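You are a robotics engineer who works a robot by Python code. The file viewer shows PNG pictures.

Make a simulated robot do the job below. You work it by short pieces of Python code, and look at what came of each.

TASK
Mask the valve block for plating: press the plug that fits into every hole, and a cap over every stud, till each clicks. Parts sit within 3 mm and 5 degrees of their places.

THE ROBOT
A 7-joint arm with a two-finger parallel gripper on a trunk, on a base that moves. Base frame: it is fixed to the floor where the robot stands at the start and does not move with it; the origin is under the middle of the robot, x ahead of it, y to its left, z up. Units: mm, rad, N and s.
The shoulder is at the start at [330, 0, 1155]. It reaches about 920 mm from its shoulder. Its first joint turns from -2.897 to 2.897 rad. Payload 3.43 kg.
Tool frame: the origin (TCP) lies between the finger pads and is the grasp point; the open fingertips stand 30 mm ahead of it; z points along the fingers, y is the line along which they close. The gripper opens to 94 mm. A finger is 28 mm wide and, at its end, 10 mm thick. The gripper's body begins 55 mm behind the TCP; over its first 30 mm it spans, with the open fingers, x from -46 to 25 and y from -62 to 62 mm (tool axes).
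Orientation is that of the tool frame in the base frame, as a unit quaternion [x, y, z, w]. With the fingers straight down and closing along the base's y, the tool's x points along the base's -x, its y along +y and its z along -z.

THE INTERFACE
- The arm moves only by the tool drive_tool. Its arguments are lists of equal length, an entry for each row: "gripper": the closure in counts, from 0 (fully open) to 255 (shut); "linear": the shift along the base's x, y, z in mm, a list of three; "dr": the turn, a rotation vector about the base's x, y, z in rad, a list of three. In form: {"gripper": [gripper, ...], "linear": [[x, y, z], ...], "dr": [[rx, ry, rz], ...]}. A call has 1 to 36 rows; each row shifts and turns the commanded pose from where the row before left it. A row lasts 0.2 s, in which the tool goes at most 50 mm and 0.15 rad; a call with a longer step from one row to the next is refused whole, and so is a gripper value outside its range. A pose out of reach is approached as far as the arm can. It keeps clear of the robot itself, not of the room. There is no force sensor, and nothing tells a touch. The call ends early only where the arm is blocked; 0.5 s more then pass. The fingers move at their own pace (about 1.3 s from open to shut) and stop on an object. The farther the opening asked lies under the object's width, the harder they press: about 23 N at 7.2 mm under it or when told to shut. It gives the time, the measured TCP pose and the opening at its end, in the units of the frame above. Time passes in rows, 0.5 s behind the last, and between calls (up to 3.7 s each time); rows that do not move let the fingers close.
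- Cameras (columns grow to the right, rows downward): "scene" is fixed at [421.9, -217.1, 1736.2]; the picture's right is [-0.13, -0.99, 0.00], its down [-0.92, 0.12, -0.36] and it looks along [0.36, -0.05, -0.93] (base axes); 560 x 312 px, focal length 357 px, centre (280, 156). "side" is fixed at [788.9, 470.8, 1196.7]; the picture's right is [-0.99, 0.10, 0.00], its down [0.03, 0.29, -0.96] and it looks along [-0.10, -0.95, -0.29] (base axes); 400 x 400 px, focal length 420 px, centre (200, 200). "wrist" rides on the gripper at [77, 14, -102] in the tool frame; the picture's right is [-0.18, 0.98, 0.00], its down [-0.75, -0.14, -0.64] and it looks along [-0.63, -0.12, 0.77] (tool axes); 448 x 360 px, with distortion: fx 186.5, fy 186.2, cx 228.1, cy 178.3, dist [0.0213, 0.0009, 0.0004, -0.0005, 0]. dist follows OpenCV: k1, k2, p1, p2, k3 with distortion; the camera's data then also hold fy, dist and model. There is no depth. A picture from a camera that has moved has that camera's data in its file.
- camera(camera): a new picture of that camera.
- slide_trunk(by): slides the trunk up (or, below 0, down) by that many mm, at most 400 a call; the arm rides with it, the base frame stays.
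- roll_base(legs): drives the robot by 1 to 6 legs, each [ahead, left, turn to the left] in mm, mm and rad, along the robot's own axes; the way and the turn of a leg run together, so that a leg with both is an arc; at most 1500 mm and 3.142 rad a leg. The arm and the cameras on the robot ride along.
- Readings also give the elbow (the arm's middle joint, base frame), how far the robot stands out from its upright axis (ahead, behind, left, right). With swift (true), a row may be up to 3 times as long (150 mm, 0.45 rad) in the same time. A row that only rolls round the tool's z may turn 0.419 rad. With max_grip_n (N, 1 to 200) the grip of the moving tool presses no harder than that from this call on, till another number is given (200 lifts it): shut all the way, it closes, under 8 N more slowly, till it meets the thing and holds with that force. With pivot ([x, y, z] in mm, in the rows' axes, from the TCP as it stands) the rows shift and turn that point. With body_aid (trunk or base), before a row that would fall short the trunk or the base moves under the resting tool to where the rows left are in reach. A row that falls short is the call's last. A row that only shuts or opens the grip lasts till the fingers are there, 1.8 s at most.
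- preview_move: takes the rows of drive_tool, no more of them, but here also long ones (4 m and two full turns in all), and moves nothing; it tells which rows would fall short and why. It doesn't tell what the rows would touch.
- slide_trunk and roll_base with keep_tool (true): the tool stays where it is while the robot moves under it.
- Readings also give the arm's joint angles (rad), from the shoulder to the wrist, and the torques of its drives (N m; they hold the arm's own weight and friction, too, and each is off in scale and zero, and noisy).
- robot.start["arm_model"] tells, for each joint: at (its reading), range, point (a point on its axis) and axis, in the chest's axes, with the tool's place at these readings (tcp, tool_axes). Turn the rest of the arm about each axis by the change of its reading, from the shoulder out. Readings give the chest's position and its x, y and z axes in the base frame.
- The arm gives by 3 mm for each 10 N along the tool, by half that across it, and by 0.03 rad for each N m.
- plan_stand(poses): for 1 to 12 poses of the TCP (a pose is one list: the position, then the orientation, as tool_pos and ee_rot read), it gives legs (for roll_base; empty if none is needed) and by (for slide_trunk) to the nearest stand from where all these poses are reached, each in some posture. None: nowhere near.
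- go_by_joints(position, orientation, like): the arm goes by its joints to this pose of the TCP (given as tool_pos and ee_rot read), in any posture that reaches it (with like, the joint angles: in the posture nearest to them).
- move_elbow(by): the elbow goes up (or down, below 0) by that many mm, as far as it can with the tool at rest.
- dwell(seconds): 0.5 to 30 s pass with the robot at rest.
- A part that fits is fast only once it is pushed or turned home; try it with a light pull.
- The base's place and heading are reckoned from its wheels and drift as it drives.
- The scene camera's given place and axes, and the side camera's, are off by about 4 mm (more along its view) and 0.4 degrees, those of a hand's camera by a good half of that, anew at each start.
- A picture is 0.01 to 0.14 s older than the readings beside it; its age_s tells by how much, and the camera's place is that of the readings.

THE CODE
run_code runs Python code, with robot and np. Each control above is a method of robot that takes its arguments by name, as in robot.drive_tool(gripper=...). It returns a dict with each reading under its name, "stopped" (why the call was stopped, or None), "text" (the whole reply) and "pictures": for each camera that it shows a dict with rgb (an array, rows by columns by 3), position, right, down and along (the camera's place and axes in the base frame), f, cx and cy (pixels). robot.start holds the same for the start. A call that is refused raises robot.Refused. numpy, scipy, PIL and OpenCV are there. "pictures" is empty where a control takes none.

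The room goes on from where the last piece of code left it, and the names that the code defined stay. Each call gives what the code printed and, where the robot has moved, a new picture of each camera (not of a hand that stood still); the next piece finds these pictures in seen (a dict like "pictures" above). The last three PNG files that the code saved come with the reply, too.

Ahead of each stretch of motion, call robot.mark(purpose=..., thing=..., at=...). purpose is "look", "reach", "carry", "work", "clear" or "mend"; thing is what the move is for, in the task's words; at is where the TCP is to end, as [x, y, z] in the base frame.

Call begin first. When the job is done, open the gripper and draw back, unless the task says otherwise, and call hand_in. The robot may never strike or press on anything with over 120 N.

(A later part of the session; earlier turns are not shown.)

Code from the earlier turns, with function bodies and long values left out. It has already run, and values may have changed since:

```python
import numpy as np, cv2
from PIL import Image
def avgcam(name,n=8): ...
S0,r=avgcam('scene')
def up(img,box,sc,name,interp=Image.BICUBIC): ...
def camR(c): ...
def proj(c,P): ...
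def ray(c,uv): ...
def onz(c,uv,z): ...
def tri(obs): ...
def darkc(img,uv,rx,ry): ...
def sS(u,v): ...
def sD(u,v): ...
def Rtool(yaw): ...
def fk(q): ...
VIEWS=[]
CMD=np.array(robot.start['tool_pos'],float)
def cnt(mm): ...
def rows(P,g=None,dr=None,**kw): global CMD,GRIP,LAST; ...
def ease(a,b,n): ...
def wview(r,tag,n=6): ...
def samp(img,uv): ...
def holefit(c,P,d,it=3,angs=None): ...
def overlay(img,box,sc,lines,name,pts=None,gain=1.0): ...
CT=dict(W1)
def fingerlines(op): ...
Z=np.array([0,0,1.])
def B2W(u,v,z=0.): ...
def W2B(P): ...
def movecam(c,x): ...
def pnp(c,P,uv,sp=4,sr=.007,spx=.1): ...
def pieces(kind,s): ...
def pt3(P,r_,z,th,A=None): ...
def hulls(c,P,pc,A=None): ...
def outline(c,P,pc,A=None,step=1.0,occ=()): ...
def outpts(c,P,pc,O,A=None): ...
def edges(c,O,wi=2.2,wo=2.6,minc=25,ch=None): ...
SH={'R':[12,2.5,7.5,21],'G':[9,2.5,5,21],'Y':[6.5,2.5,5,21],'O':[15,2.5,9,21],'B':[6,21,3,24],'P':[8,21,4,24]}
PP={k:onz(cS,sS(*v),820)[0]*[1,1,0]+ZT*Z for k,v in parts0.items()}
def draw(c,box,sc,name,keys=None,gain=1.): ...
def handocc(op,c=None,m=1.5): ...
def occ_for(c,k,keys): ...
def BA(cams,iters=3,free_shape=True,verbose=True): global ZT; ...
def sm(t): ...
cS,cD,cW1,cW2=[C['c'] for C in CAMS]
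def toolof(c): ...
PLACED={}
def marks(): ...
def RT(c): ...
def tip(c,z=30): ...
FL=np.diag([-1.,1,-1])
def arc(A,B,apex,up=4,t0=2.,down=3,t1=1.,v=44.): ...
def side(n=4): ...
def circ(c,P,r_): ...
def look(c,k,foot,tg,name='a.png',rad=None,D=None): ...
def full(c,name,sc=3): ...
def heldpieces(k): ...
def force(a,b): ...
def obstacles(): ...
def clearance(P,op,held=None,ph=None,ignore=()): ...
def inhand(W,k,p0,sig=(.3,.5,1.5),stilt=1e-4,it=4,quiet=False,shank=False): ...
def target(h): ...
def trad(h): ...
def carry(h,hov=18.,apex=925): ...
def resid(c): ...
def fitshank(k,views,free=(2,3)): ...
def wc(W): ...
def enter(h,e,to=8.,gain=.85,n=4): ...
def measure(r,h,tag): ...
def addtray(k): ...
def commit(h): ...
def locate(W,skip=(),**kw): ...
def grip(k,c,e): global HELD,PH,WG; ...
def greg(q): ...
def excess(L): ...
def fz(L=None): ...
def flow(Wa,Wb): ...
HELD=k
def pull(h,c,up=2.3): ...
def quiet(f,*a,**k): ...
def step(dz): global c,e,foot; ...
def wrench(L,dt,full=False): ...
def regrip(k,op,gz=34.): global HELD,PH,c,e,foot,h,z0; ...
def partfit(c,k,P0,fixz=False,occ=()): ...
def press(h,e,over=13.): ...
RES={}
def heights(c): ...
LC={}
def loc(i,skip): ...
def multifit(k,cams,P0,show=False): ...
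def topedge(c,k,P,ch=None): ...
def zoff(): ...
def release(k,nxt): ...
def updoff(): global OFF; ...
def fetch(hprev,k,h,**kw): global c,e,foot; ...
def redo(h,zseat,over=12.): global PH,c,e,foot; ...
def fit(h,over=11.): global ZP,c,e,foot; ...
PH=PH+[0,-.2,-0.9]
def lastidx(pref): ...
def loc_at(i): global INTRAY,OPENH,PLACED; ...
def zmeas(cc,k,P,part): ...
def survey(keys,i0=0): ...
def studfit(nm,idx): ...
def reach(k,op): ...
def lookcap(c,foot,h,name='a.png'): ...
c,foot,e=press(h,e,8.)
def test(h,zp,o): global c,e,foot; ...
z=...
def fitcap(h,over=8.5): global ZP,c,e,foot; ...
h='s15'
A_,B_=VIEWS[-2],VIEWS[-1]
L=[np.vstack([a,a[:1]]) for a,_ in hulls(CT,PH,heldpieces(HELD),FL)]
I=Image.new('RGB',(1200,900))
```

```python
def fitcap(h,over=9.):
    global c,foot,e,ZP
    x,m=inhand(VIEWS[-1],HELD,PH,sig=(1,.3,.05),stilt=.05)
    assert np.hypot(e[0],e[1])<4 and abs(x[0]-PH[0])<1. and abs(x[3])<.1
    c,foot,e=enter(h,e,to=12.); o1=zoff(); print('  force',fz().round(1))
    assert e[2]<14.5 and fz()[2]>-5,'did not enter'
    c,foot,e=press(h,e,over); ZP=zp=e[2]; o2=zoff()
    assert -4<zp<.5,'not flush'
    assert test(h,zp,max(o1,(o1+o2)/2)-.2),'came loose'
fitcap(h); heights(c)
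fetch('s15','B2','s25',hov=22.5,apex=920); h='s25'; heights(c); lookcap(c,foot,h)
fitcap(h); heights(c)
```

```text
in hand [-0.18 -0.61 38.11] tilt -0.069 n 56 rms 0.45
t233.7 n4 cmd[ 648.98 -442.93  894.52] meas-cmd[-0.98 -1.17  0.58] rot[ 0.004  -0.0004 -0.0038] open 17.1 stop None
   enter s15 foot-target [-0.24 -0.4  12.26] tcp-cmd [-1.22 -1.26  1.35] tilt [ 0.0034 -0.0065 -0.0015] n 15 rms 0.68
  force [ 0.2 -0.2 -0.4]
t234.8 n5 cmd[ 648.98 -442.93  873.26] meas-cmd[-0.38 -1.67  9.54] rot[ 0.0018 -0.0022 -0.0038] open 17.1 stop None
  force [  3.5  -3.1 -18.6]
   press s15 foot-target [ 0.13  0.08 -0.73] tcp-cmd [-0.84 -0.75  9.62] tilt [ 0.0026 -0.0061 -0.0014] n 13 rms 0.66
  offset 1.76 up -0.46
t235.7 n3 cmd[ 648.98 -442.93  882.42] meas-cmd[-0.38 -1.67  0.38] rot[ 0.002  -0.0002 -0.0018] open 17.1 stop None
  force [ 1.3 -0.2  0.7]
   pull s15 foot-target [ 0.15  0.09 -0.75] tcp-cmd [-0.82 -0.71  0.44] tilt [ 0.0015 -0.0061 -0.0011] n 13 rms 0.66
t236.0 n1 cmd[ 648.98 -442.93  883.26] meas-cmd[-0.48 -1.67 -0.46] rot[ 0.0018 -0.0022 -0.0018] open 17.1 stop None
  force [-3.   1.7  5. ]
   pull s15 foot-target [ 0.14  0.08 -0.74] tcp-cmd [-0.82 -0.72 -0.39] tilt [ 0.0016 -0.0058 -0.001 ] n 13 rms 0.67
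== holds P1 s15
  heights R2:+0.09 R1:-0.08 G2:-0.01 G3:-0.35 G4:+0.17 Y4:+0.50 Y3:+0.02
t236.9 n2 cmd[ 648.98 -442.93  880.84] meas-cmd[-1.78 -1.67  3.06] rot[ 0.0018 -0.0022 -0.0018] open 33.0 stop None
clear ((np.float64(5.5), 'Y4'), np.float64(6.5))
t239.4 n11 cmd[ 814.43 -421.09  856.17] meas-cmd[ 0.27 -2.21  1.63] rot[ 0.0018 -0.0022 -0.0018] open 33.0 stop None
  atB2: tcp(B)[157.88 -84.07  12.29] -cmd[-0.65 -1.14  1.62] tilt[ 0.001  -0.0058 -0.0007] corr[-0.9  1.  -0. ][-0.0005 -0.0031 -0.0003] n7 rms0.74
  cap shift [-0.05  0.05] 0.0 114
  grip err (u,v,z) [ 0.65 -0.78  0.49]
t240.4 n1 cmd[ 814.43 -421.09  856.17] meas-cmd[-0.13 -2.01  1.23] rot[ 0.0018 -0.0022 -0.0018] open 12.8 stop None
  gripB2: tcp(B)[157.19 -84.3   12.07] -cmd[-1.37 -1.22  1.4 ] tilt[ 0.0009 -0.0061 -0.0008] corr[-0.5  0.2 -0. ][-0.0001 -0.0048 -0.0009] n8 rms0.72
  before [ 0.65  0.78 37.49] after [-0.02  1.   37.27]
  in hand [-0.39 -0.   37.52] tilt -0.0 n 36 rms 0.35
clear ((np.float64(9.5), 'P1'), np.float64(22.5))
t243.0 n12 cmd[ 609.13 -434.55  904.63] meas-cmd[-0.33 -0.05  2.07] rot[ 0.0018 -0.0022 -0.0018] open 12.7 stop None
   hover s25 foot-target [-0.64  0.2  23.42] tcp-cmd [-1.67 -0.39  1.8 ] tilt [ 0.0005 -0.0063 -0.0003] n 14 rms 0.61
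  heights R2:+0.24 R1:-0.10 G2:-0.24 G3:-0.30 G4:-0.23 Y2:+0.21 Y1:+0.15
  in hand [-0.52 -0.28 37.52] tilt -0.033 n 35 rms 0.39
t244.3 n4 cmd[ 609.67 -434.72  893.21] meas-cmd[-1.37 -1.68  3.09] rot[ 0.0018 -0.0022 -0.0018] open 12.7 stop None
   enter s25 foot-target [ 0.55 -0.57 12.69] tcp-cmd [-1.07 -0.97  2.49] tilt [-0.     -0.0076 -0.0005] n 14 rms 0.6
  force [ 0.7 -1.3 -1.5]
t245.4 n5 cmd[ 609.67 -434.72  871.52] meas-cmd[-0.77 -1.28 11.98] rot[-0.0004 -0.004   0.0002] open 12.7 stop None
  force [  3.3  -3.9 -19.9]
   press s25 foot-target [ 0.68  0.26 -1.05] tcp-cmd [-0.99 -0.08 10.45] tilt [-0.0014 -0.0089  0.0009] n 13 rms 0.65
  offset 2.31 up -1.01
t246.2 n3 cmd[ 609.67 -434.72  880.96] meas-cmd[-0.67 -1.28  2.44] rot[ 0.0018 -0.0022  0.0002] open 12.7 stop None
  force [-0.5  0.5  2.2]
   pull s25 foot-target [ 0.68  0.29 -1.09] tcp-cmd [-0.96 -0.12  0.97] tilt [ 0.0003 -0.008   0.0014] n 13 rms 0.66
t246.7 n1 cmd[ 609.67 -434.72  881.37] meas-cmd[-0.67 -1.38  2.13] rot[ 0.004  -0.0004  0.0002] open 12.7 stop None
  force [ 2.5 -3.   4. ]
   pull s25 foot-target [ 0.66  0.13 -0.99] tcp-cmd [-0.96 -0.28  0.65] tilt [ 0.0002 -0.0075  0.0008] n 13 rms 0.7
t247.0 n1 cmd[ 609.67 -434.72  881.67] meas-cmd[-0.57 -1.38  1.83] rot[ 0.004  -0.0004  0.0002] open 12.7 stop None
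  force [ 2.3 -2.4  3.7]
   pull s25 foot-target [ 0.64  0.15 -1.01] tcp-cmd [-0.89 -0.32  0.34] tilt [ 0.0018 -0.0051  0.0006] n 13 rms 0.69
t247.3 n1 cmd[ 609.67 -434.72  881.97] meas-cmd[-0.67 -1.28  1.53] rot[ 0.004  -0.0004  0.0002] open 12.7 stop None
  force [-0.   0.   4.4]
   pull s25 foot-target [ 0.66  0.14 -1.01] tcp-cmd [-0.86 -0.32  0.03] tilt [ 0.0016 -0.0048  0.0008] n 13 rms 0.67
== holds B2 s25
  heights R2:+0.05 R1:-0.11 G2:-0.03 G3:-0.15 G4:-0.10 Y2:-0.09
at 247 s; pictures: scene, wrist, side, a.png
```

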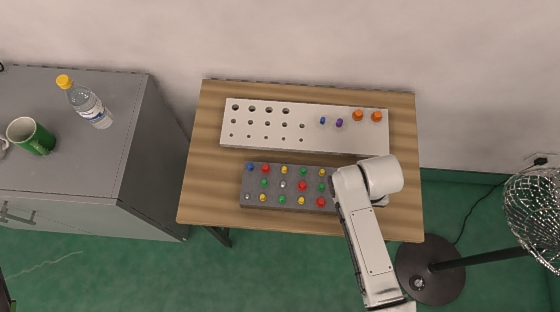

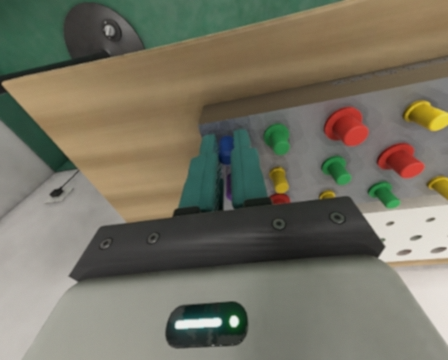

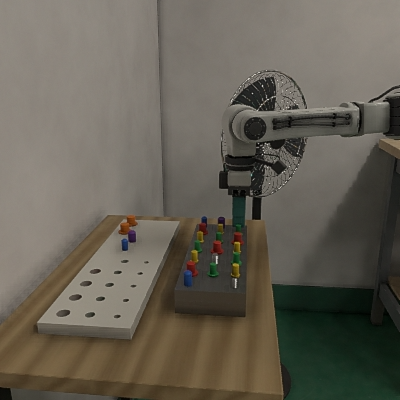

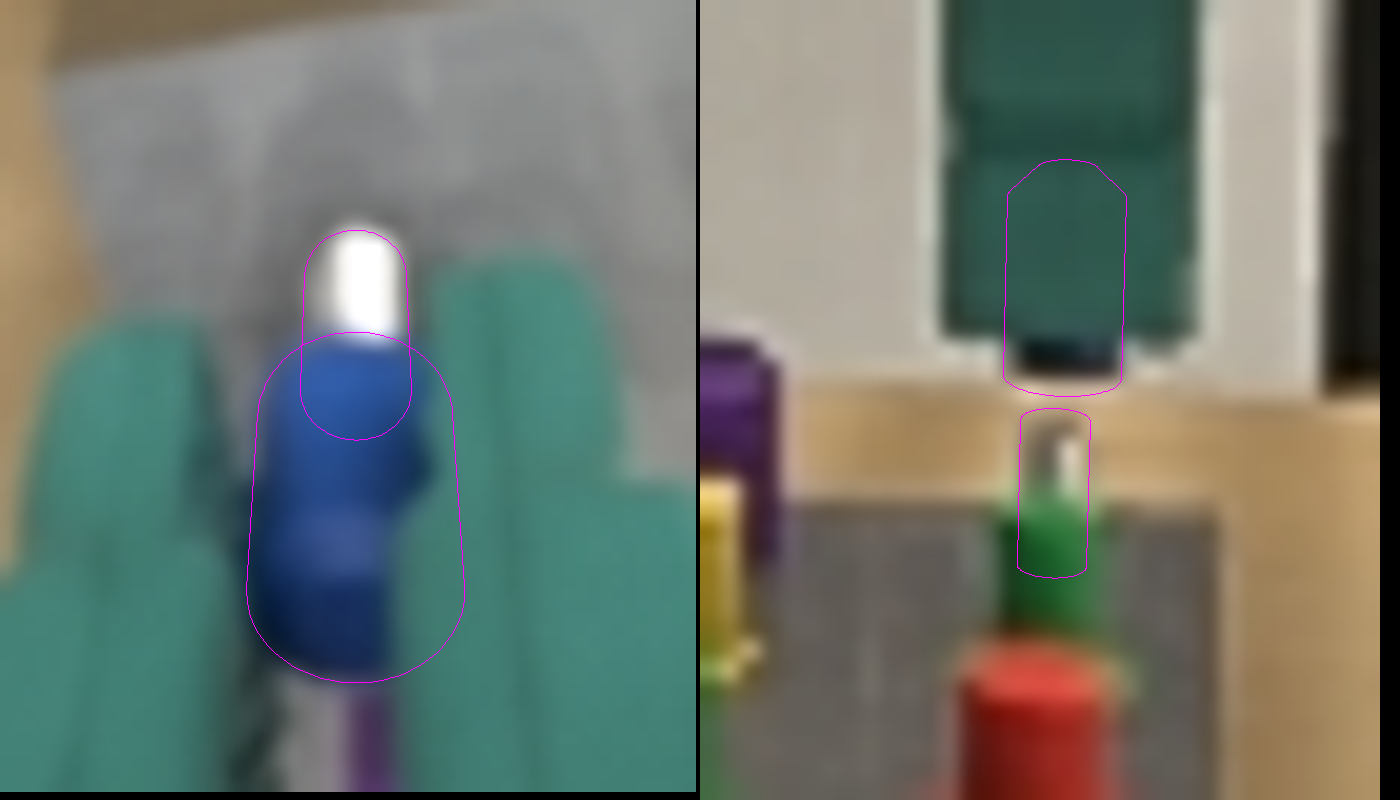

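```python
tags=[W['tag'] for W in VIEWS]
for i,t in enumerate(tags):
    if t.startswith('press') and i>=lastidx('gripY4'):
        j=i+1; out=[]
        while j<len(tags) and tags[j][:4] in('pull','step'):
            out.append(np.round(flow(VIEWS[j-1],VIEWS[j])[0],2).tolist()); j+=1
        print(t,[[round(a,2) for a in o] for o in out])
```

```text
press(1, 4) [[0.31, 0.09]]
press(0, 3) [[0.14, 0.01], [0.01, -0.0], [-0.01, -0.0]]
press(2, 2) [[0.07, -0.68], [-0.68, -0.92]]
press(2, 2) [[-0.05, 0.05], [0.01, -0.05], [-0.02, -0.01]]
press(0, 1) [[-0.06, -0.02], [-0.05, -0.02], [0.04, 0.0], [-0.0, -0.0], [-0.03, 0.01]]
press(2, 0) [[0.06, 0.4], [0.07, 0.03]]
press(1, 0) [[-0.06, 0.05], [0.02, 0.01], [-0.02, 0.01], [0.02, -0.01], [-0.0, 0.0]]
presss00 [[-0.19, 0.22]]
presss05 [[-0.03, -0.13], [0.01, 0.0], [-0.07, 0.04], [0.0, 0.03]]
presss15 [[0.09, 0.03], [0.02, 0.04]]
presss25 [[-0.15, 0.01], [0.04, -0.02], [0.02, 0.07], [0.0, 0.04]]
at 247 s; pictures: none, as the robot has not moved
```

```python
fetch('s25','P0','s11',hov=22.5,apex=920); h='s11'; heights(c); lookcap(c,foot,h)
fitcap(h); heights(c)
```

```text
t248.4 n2 cmd[ 609.67 -434.72  879.8 ] meas-cmd[-0.57 -1.48  3.4 ] rot[ 0.0018 -0.0022  0.0002] open 32.9 stop None
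clear ((np.float64(3.7), 'G4'), np.float64(5.3))
t251.7 n14 cmd[ 856.4  -443.4   856.26] meas-cmd[ 2.2  -0.7   2.54] rot[ 0.004  -0.0004  0.0002] open 32.9 stop None
  atP0: tcp(B)[204.31 -96.07  13.76] -cmd[ 0.23 -0.37  3.  ] tilt[ 0.0024 -0.0053 -0.0011] corr[-2.   1.8 -0.7][-0.0006 -0.0066  0.0002] n6 rms1.03
  cap shift [0.08 0.04] 0.1 135
  grip err (u,v,z) [1.38 0.34 1.96]
t252.6 n1 cmd[ 856.4  -443.4   856.26] meas-cmd[ 1.   -1.5   3.14] rot[ 0.004  -0.0004  0.0002] open 16.9 stop None
  gripP0: tcp(B)[204.93 -96.68  14.  ] -cmd[ 0.71 -1.1   3.25] tilt[ 0.0025 -0.0043 -0.0013] corr[-0.8 -0.2 -0.1][-0.     -0.0038  0.0005] n7 rms0.88
  before [ 1.39 -0.35 38.95] after [ 1.97  0.27 39.2 ]
  in hand [ 2.03 -0.17 39.3 ] tilt -0.0 n 60 rms 0.22
clear ((np.float64(12.7), 'Y1'), np.float64(22.5))
t255.9 n14 cmd[ 690.4  -257.87  905.55] meas-cmd[ 0.8  -0.73  2.25] rot[ 0.004  -0.0004  0.0002] open 16.9 stop None
   hover s11 foot-target [-0.11  0.17 22.2 ] tcp-cmd [-0.52 -0.34  1.44] tilt [ 0.0041  0.0004 -0.0006] n 16 rms 0.74
  heights R3:-0.25 R2:+0.26 R1:+0.07 R0:+0.18 G0:-0.51 G1:-0.46 G3:-0.50 G4:-0.20 Y4:+0.62 Y3:+0.20 Y2:+0.77 Y0:+0.73 B0:-0.24 B3:-0.20 P1:-0.11
  in hand [ 1.52 -0.53 39.3 ] tilt -0.05 n 61 rms 0.33
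t256.9 n4 cmd[ 690.49 -258.02  895.35] meas-cmd[ 0.01 -1.08  2.35] rot[ 0.004  -0.0004  0.0002] open 16.9 stop None
   enter s11 foot-target [ 0.37  0.39 12.51] tcp-cmd [-0.16  0.01  1.95] tilt [ 0.0046 -0.0002 -0.0004] n 15 rms 0.76
  force [ 0.2  0.  -1.4]
t258.2 n5 cmd[ 690.49 -258.02  873.84] meas-cmd[-0.89 -0.18 11.16] rot[ 0.002  -0.0002  0.0022] open 16.9 stop None
  force [  1.9  -1.2 -19.6]
   press s11 foot-target [ 0.07 -0.1  -1.07] tcp-cmd [-0.54 -0.38  9.88] tilt [ 0.0022 -0.0023  0.0009] n 15 rms 0.76
  offset 1.83 up -0.53
t259.1 n3 cmd[ 690.49 -258.02  883.2 ] meas-cmd[-0.89 -0.18  1.7 ] rot[0.0002 0.002  0.0002] open 16.9 stop None
  force [-0.8  0.4  5.2]
   pull s11 foot-target [ 0.02 -0.1  -1.16] tcp-cmd [-0.49 -0.37  0.44] tilt [0.0018 0.0001 0.0004] n 15 rms 0.76
== holds P0 s11
  heights R3:-0.13 R2:+0.21 R1:+0.07 R0:+0.00 G0:-0.50 G1:-0.33 G3:-0.31 G4:-0.13 Y4:+0.33 Y3:-0.01 Y2:+0.68 Y0:+0.60 B0:-0.13 B3:-0.14 P1:-0.13
at 259 s; pictures: scene, wrist, side, a.png
```

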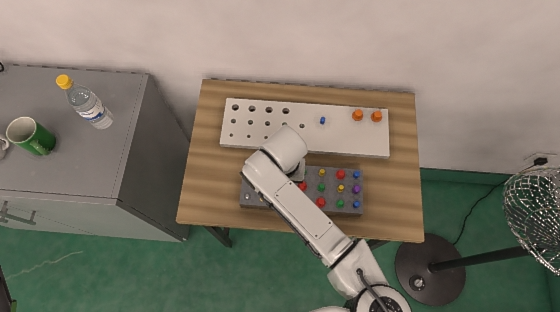

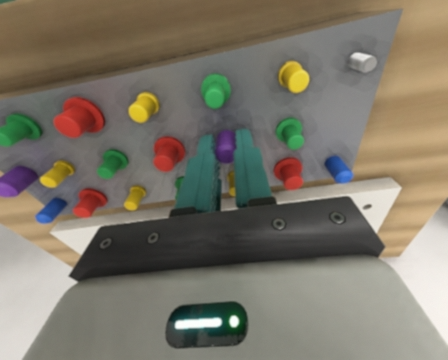

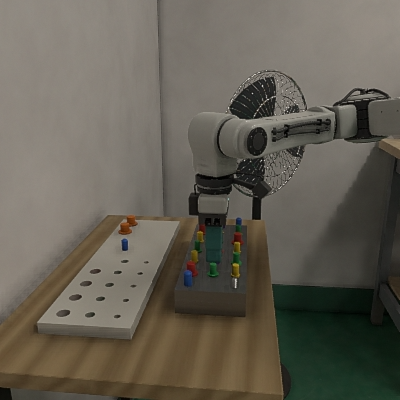

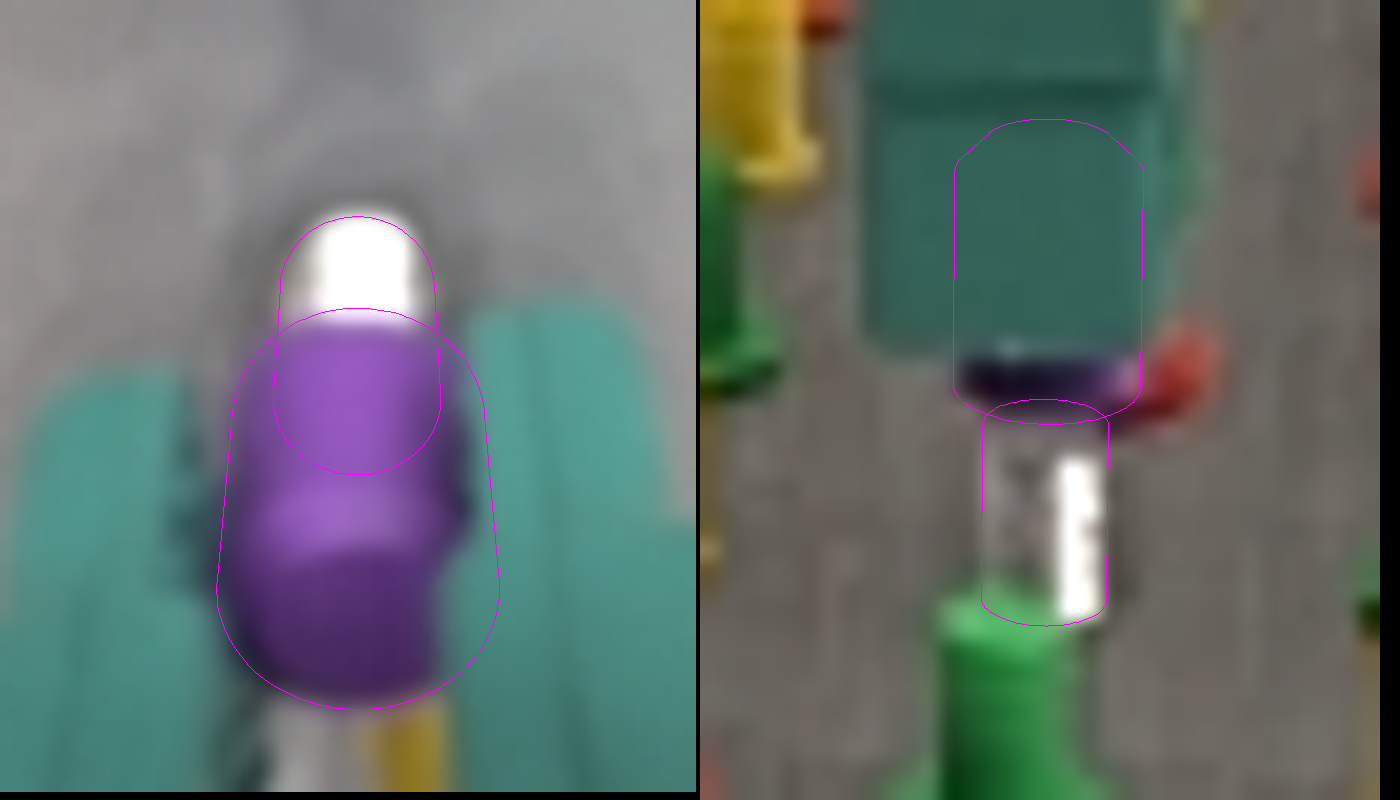

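```python
fetch('s11','B1','s20',hov=22.5,apex=921); h='s20'; heights(c); lookcap(c,foot,h)
fitcap(h); heights(c)
```

```text
t260.0 n2 cmd[ 690.49 -258.02  880.73] meas-cmd[ 1.61 -0.98  2.47] rot[0.0002 0.002  0.0002] open 32.7 stop None
clear ((np.float64(7.4), 'P0'), np.float64(6.9))
t263.1 n13 cmd[ 868.99 -396.98  855.63] meas-cmd[ 1.01 -0.62  1.87] rot[0.0002 0.002  0.0002] open 32.7 stop None
  atB1: tcp(B)[206.24 -48.91  11.78] -cmd[-0.5  -1.11  1.65] tilt[ 0.0017 -0.0017 -0.0001] corr[ 0.8  0.7 -0.3][ 0.002  -0.0024 -0.0013] n9 rms0.85
  cap shift [-0.02 -0.01] 0.02 114
  grip err (u,v,z) [ 0.13 -0.82 -0.02]
t264.0 n1 cmd[ 868.99 -396.98  855.63] meas-cmd[ 0.41 -0.12  1.57] rot[0.0002 0.002  0.0002] open 13.4 stop None
  gripB1: tcp(B)[205.46 -48.76  11.32] -cmd[-1.23 -0.8   1.19] tilt[ 0.0014 -0.0022 -0.0001] corr[ 0.2 -0.5 -0.2][ 0.0023 -0.0043  0.0003] n9 rms0.93
  before [ 0.14  0.82 36.98] after [-0.62  0.68 36.52]
  in hand [-0.82 -0.05 36.64] tilt -0.0 n 38 rms 0.24
clear ((np.float64(16.2), 'Y0'), np.float64(22.5))
t267.5 n16 cmd[ 667.76 -160.91  903.71] meas-cmd[ 0.14 -0.39  1.69] rot[0.0002 0.002  0.0002] open 13.4 stop None
   hover s20 foot-target [ 0.37  0.42 23.49] tcp-cmd [-0.36  0.04  1.92] tilt [-0.0007 -0.0014 -0.0005] n 14 rms 0.72
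  heights R2:+0.05 R1:-0.08 G1:-0.46 G3:-0.25 Y4:+0.52 Y2:+0.85 Y0:+0.74 P0:-0.42
  in hand [-0.48  0.04 36.64] tilt 0.008 n 39 rms 0.34
t268.6 n4 cmd[ 667.45 -161.26  892.22] meas-cmd[ 0.95 -1.14  0.98] rot[0.0002 0.002  0.0002] open 13.4 stop None
   enter s20 foot-target [ 0.22 -0.74 11.74] tcp-cmd [-0.26 -0.85  1.65] tilt [ 0.0018 -0.0033 -0.0007] n 12 rms 0.74
  force [ 0.1 -0.5 -0.5]
t269.9 n5 cmd[ 667.45 -161.26  871.48] meas-cmd[-0.95 -0.24  9.32] rot[-0.0002 -0.002   0.0022] open 13.4 stop None
  force [  2.1  -1.8 -19.9]
   press s20 foot-target [ 0.13 -0.22 -1.46] tcp-cmd [-0.32 -0.23  9.19] tilt [-0.0012 -0.0023  0.0019] n 11 rms 0.76
  offset 1.44 up -0.14
t270.7 n3 cmd[ 667.45 -161.26  880.53] meas-cmd[-0.85 -0.14  0.17] rot[-0.0002 -0.002   0.0002] open 13.2 stop None
  force [-0.9 -0.1  3.5]
   pull s20 foot-target [ 0.17 -0.32 -1.83] tcp-cmd [-0.2  -0.32 -0.23] tilt [-0.0011 -0.0005  0.0003] n 11 rms 0.75
t271.1 n1 cmd[ 667.45 -161.26  880.83] meas-cmd[-0.85 -0.14 -0.13] rot[0.     0.     0.0002] open 13.2 stop None
  force [-1.1 -0.1  6.9]
   pull s20 foot-target [ 0.18 -0.36 -1.88] tcp-cmd [-0.17 -0.35 -0.58] tilt [-0.0015  0.0002  0.0003] n 11 rms 0.75
== holds B1 s20
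  heights R2:-0.02 R1:-0.26 G1:-0.23 G3:-0.40 Y4:+0.03 Y2:+0.48 P0:-0.54
at 271 s; pictures: scene, wrist, side, a.png
```

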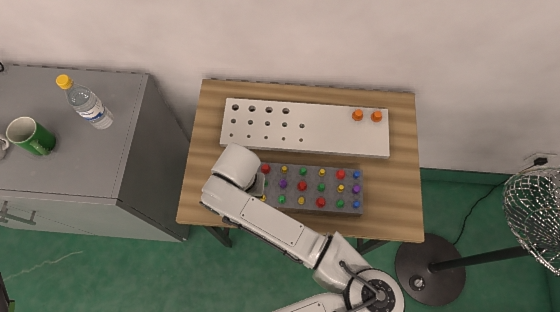

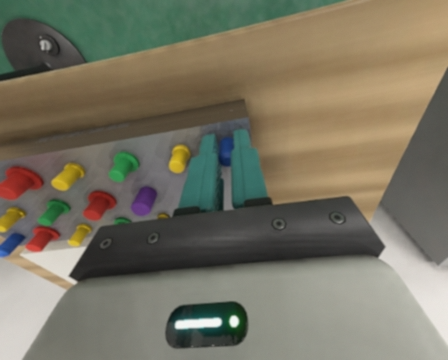

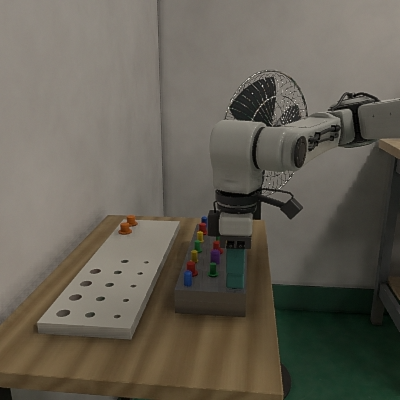

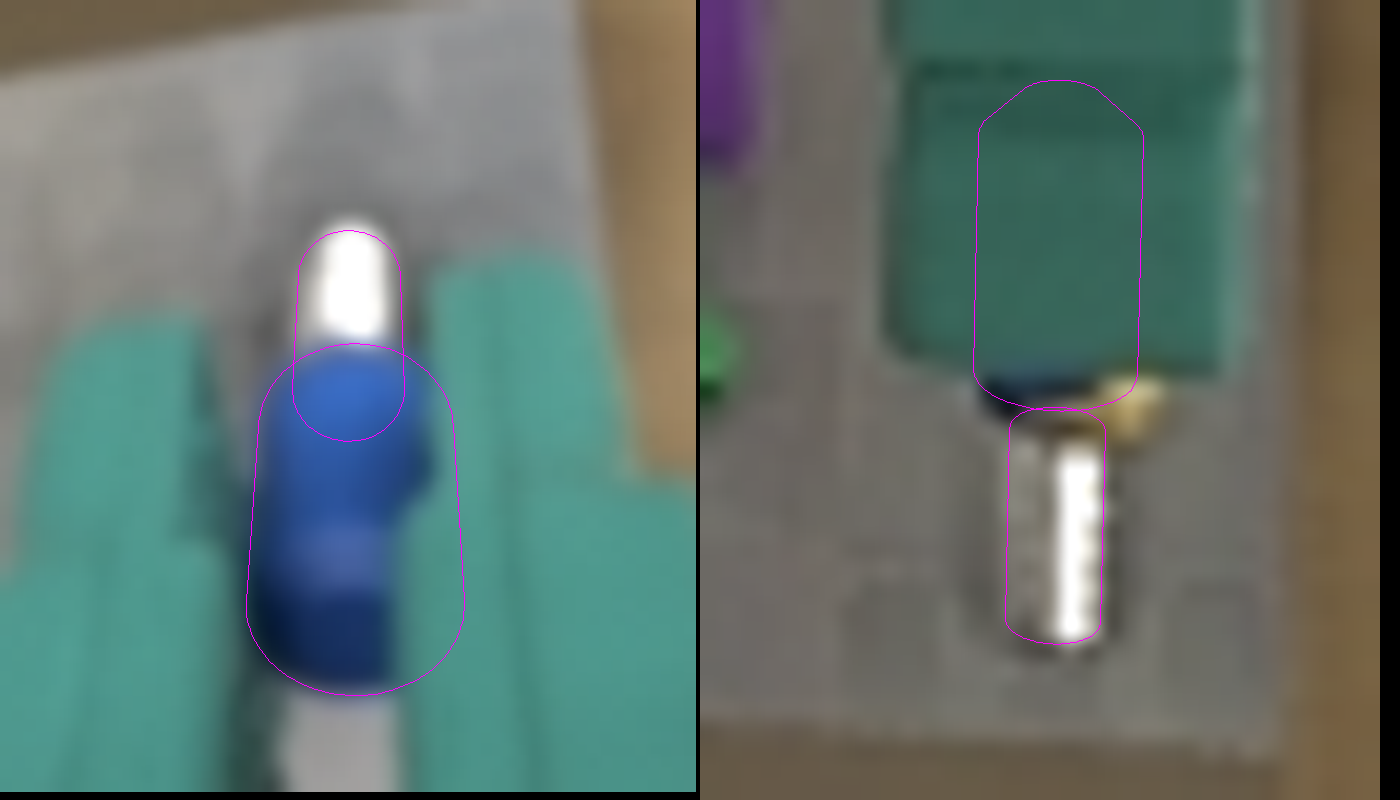

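```python
kp=commit('s20'); op=release(kp,None)
g=B2W(-20,25,88)
robot.mark(purpose='clear',thing='valve block',at=g.round(1).tolist())
n=7;t=np.arange(1,n+1.)
P=np.c_[CMD[:2]+np.outer(sm((t-2.2)/4.8),g[:2]-CMD[:2]),CMD[2]+(g[2]-CMD[2])*sm(t/4.5)]
cl=clearance(P,op); print(cl); assert cl[0][0]>1.5
r=rows(P); W=wview(r,'final',10); cf=locate(W); heights(cf)
print([(k,None if (z:=zmeas(cf,k,PLACED[k],0)) is None else round(z[0],2)) for k in PLACED])
up(W['rgb'],(0,0,448,240),3,'a.png')
D=side(8); up(D['rgb']*1.6,(170,208,255,300),11,'b.png')
print(RES)
```

```text
t272.0 n2 cmd[ 667.45 -161.26  877.72] meas-cmd[ 0.45 -0.64  1.78] rot[0.     0.     0.0002] open 28.2 stop None
((np.float64(5.5), 'B1'), np.float64(3.1))
t274.4 n7 cmd[ 662.98 -278.03  933.5 ] meas-cmd[-0.38 -0.27  2.1 ] rot[0.     0.     0.0002] open 28.2 stop None
  final: tcp(B)[-20.92  25.38  89.33] -cmd[-0.82  0.56  1.33] tilt[-0.0003 -0.0019  0.0004] corr[-1.1  0.6 -0.1][ 0.0007 -0.0038  0.0007] n17 rms0.71
  heights R3:-0.05 R2:+0.32 R0:+0.08 G0:-0.79 G1:+0.15 G3:-0.53 G4:-0.59 Y4:+0.72 Y2:+0.70 Y0:+0.75 B0:-0.02 B3:-0.04 P1:-0.23 B2:-0.21 B1:-0.14
[('R3', np.float64(0.46)), ('R2', np.float64(0.21)), ('R1', None), ('R0', np.float64(0.6)), ('G0', np.float64(0.13)), ('G1', np.float64(-0.83)), ('G2', None), ('G3', np.float64(0.1)), ('G4', np.float64(0.16)), ('Y4', np.float64(0.46)), ('Y3', None), ('Y2', None), ('Y1', None), ('Y0', np.float64(0.04)), ('B0', np.float64(0.05)), ('B3', np.float64(0.26)), ('P1', np.float64(0.36)), ('B2', np.float64(0.1)), ('P0', None), ('B1', np.float64(-0.1))]
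{'G2': ((0, 2), np.float64(7.5), np.float64(-0.13)), 'G3': ((1, 3), np.float64(6.6), np.float64(-0.17)), 'G4': ((2, 4), np.float64(6.0), np.float64(-0.08)), 'Y4': ((1, 4), np.float64(5.8), np.float64(-0.33)), 'Y3': ((0, 3), np.float64(5.8), np.float64(-0.35)), 'Y2': ((2, 2), np.float64(6.6), np.float64(0.0)), 'Y1': ((0, 1), [-0.9, 3.9, 8.1], np.float64(-0.26)), 'Y0': ((2, 0), [-4.4, 3.8, 6.8], np.float64(-0.13)), 'G0': ((1, 0), [-4.9, 0.8, 6.3], np.float64(-0.14)), 'B0': ('s00', [-1.5, -1.8, 5.0], np.float64(-0.24)), 'B3': ('s05', [-1.0, 0.8, 4.6], np.float64(0.04)), 'P1': ('s15', [-3.0, 1.7, 5.0], np.float64(-0.01)), 'B2': ('s25', [-0.0, 0.0, 4.4], np.float64(0.03)), 'P0': ('s11', [-0.8, 0.4, 5.2], np.float64(-0.09)), 'B1': ('s20', [-1.1, -0.1, 6.9], np.float64(-0.42))}
at 274 s; pictures: scene, wrist, side, a.png, b.png
```

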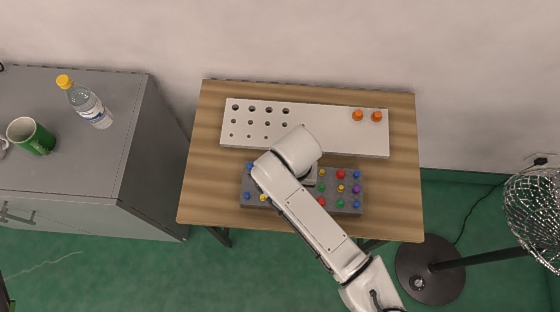

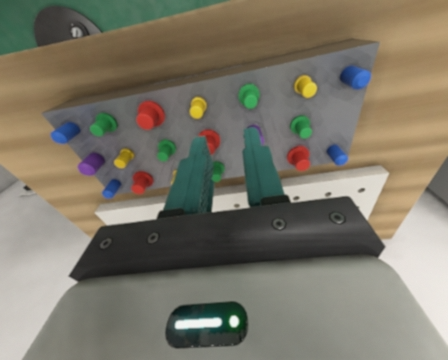

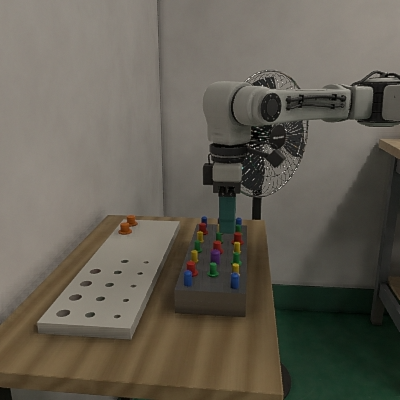

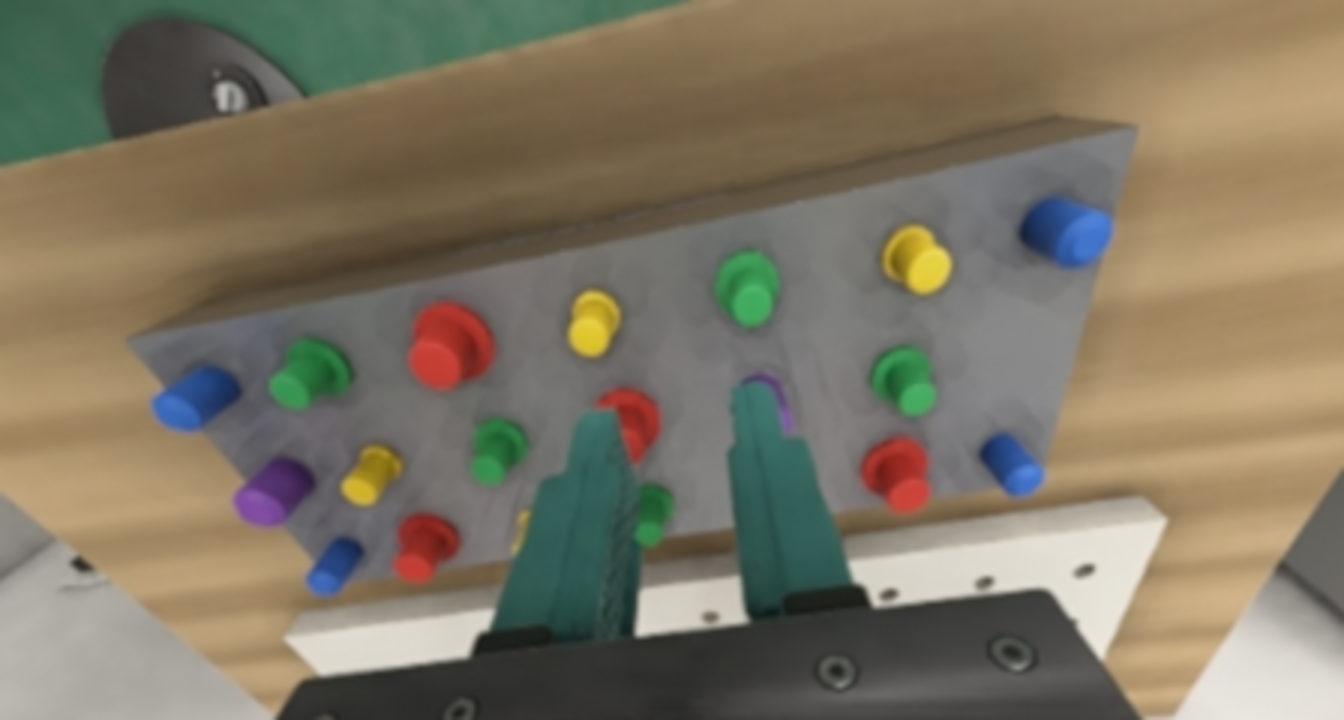

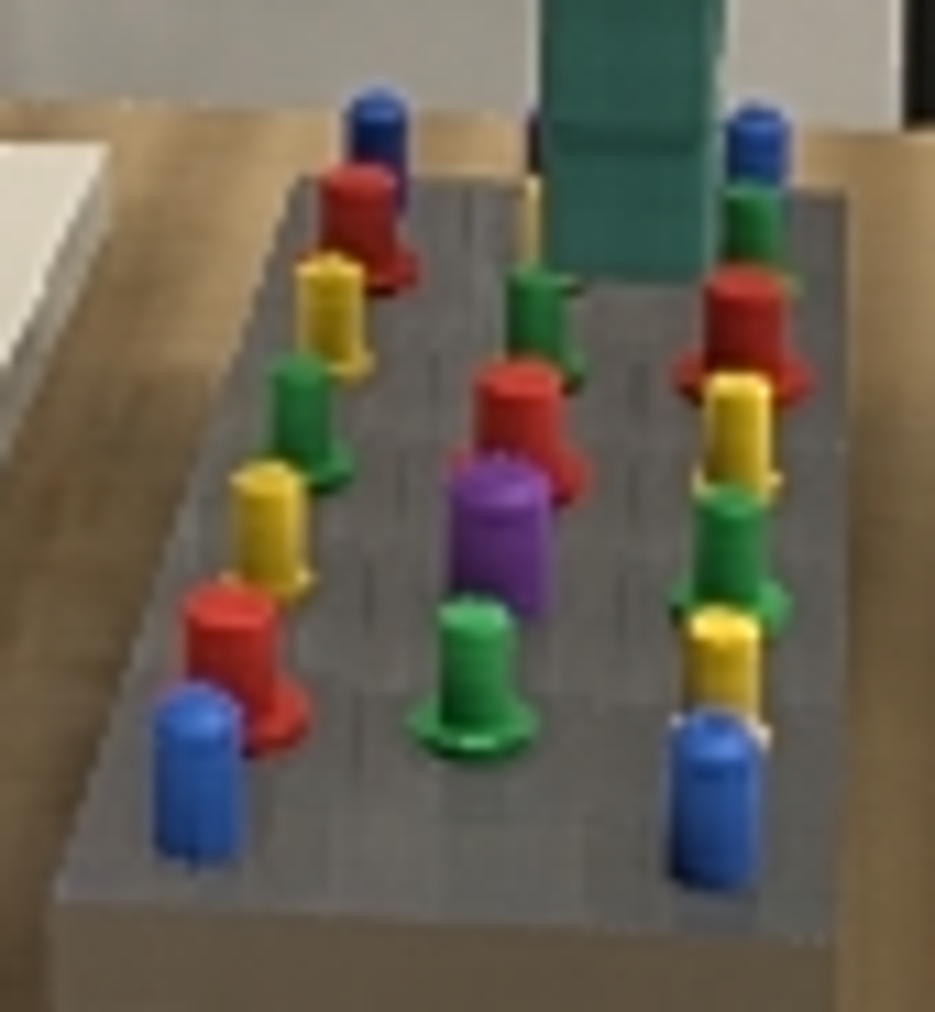

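```python
tags=[W['tag'] for W in VIEWS]
def topz(cc,k,P):
    if (P-cc['position'])@cc['along']<30: return None
    rs=SH[k[0]][2]-.2; T=P+[0,0,21.]; u=proj(cc,T)[0]
    if not(15<u[0]<433 and 15<u[1]<205): return None
    oc=handocc(cc['opening'])+[np.array([[190,120],[265,120],[265,215],[190,215]],np.float32)]
    pc=[[(rs,0)]]; z=0
    for it in range(4):
        Q=T+[0,0,z]; O=outline(cc,Q,pc,step=.7,occ=oc)
        if len(O)<30: return None
        m,ok=edges(cc,O,1.8,2.,minc=12,ch=[.3,.6,.1]); p=O[:,6:8]
        g=((outpts(cc,Q+Z,pc,O)-p)*O[:,8:10]).sum(1); d=((m-p)*O[:,8:10]).sum(1)
        a=ok&(g>.4); b=ok&(g<-.4)
        if a.sum()<5 or b.sum()<5: return None
        z+=(np.median(d[a])-np.median(d[b]))/(np.median(g[a])-np.median(g[b]))
    return z
cams=[locate(VIEWS[lastidx(t)],quiet=True) for t in('hovers00','hovers05','hovers15','hovers25','hovers11','hovers20')]+[cf]
for k in sorted(PLACED):
    if k[0] in 'RGY':
        v=[z for cc in cams if (z:=topz(cc,k,PLACED[k])) is not None]
        print(k,np.round(v,2),np.round(np.median(v),2) if v else None)
v=[z for i in range(lastidx('gripG2'),lastidx('gripY0')) if tags[i][:5] in('hover','enter') and (z:=topz(loc_at(i),'G0',PLACED['G0'])) is not None]
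print('G0 when loose',np.round(v,2))
for t in('hoverR3','atR2','atG1','atG3'):
    cc=loc_at(tags.index(t)) if tags.index(t) not in LC else LC[tags.index(t)]
    print('tray',t,[(k,round(z,2)) for k in PP if k[0] in 'GY' and int(k[1])>=(int(t[3])+1 if t[2]=='G' and k[0]=='G' else 0) and (z:=topz(cc,k,PP[k])) is not None])
```

```text
G0 [-0.43 -0.54 -0.15] -0.43
G1 [ 0.31 -0.16] 0.08
G2 [1.14 0.6  0.18] 0.6
G3 [0.51] 0.51
G4 [-0.39  0.32  0.27] 0.27
R0 [-0.46  0.33] -0.06
R1 [-0.04 -0.08 -0.52 -0.18] -0.13
R2 [] None
R3 [0.13] 0.13
Y0 [ 0.09 -0.35 -0.42  0.01] -0.17
Y1 [0.26 0.33] 0.29
Y2 [ 0.27 -0.12  0.18] 0.18
Y3 [0.61 0.37 0.28 0.24] 0.32
Y4 [-0.26  0.06  0.32  0.3 ] 0.18
G0 when loose [1.5  1.44 0.78 0.47]
Traceback (most recent call last):
  File "code71", line 26, in <module>
    cc=loc_at(tags.index(t)) if tags.index(t) not in LC else LC[tags.index(t)]
       ~~~~~~^^^^^^^^^^^^^^^
  File "code57", line 13, in loc_at
    PLACED={k:P for k,P in sv[0].items() if LASTIN[k]<i}
                                            ~~~~~~^^^
KeyError: 'B0'
at 274 s; pictures: none, as the robot has not moved
```

```python
g=np.array([520.,-320.,1080.])
robot.mark(purpose='clear',thing='valve block',at=g.tolist())
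P,_=ease(CMD,g,8); r=rows(P,0)
S,_=avgcam('scene',4); up(S['rgb'],(210,85,400,225),7,'a.png')
cS2=dict(S); cS2.update({k:cS[k] for k in('position','right','down','along')})
print({k:partfit(dict(cS2,opening=0),k,PP[k]) for k in()} , 'orange shift',[flow_ for flow_ in [np.abs(S['rgb'][105:125,348:386]/S['rgb'].mean()-S0['rgb'][105:125,348:386]/S0['rgb'].mean()).mean().round(3)]])
```

```text
t276.4 n8 cmd[ 520. -320. 1080.] meas-cmd[1.2 0.9 1.5] rot[-0.002   0.0002  0.0022] open 93.6 stop None
{} orange shift [np.float32(0.03)]
at 276 s; pictures: scene, wrist, side, a.png
```

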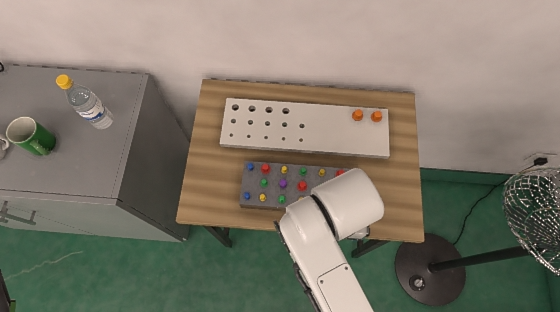

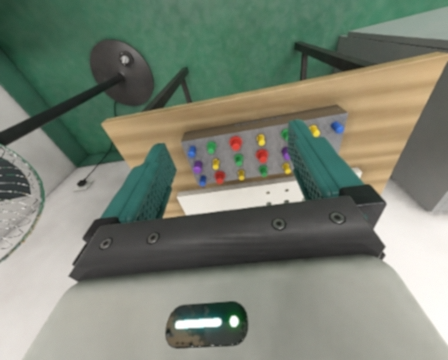

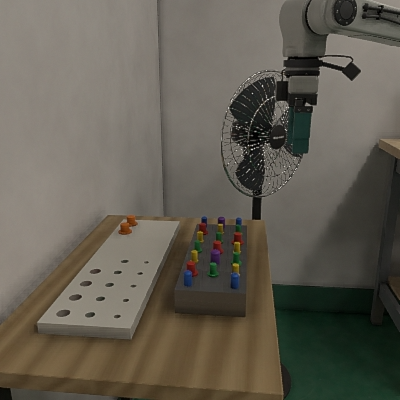

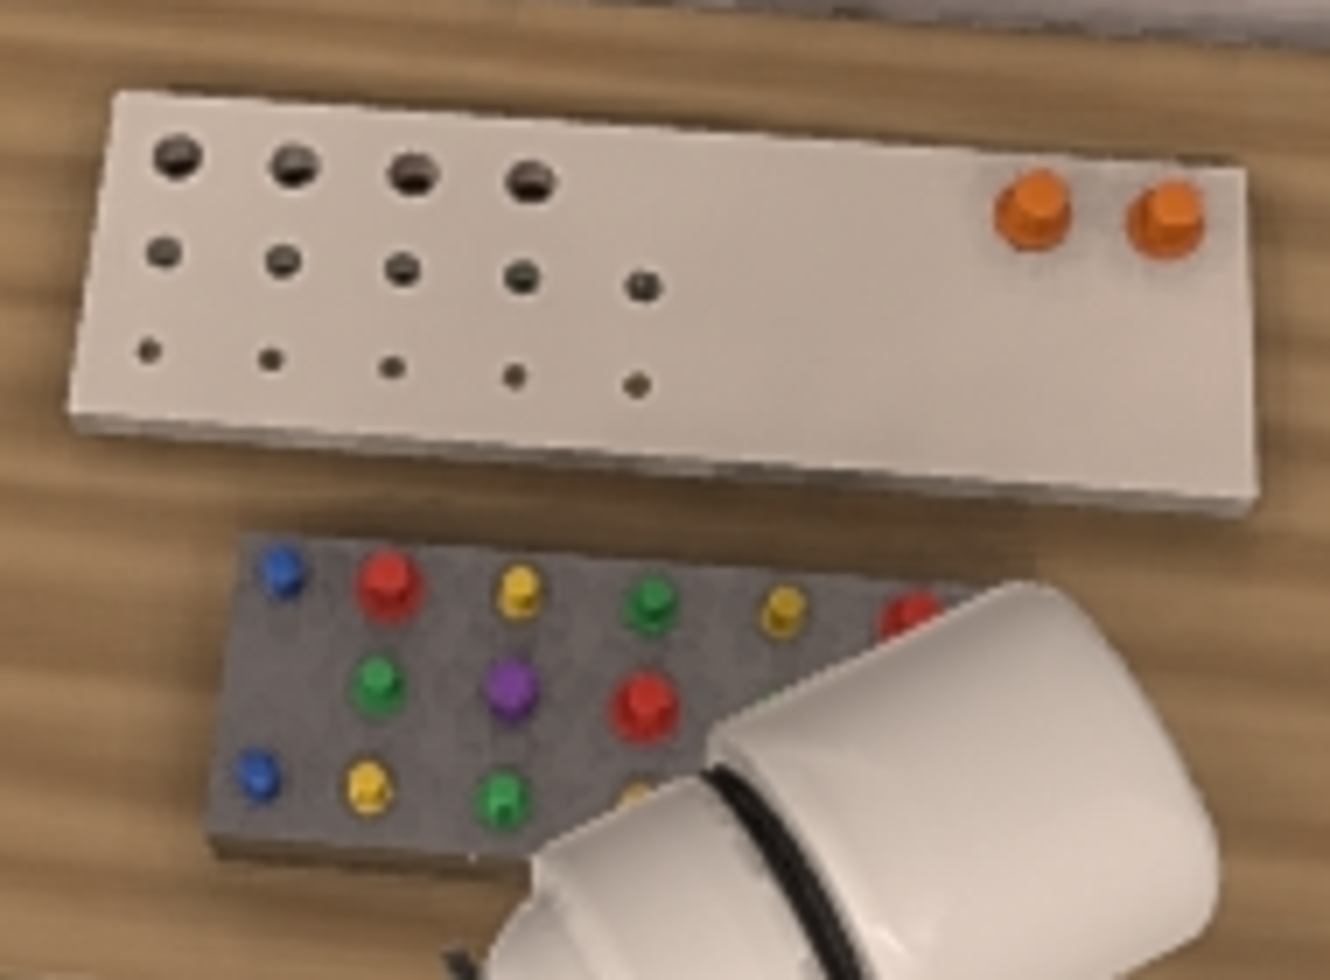

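Request:
hand_in()

```text
Handed in.
```

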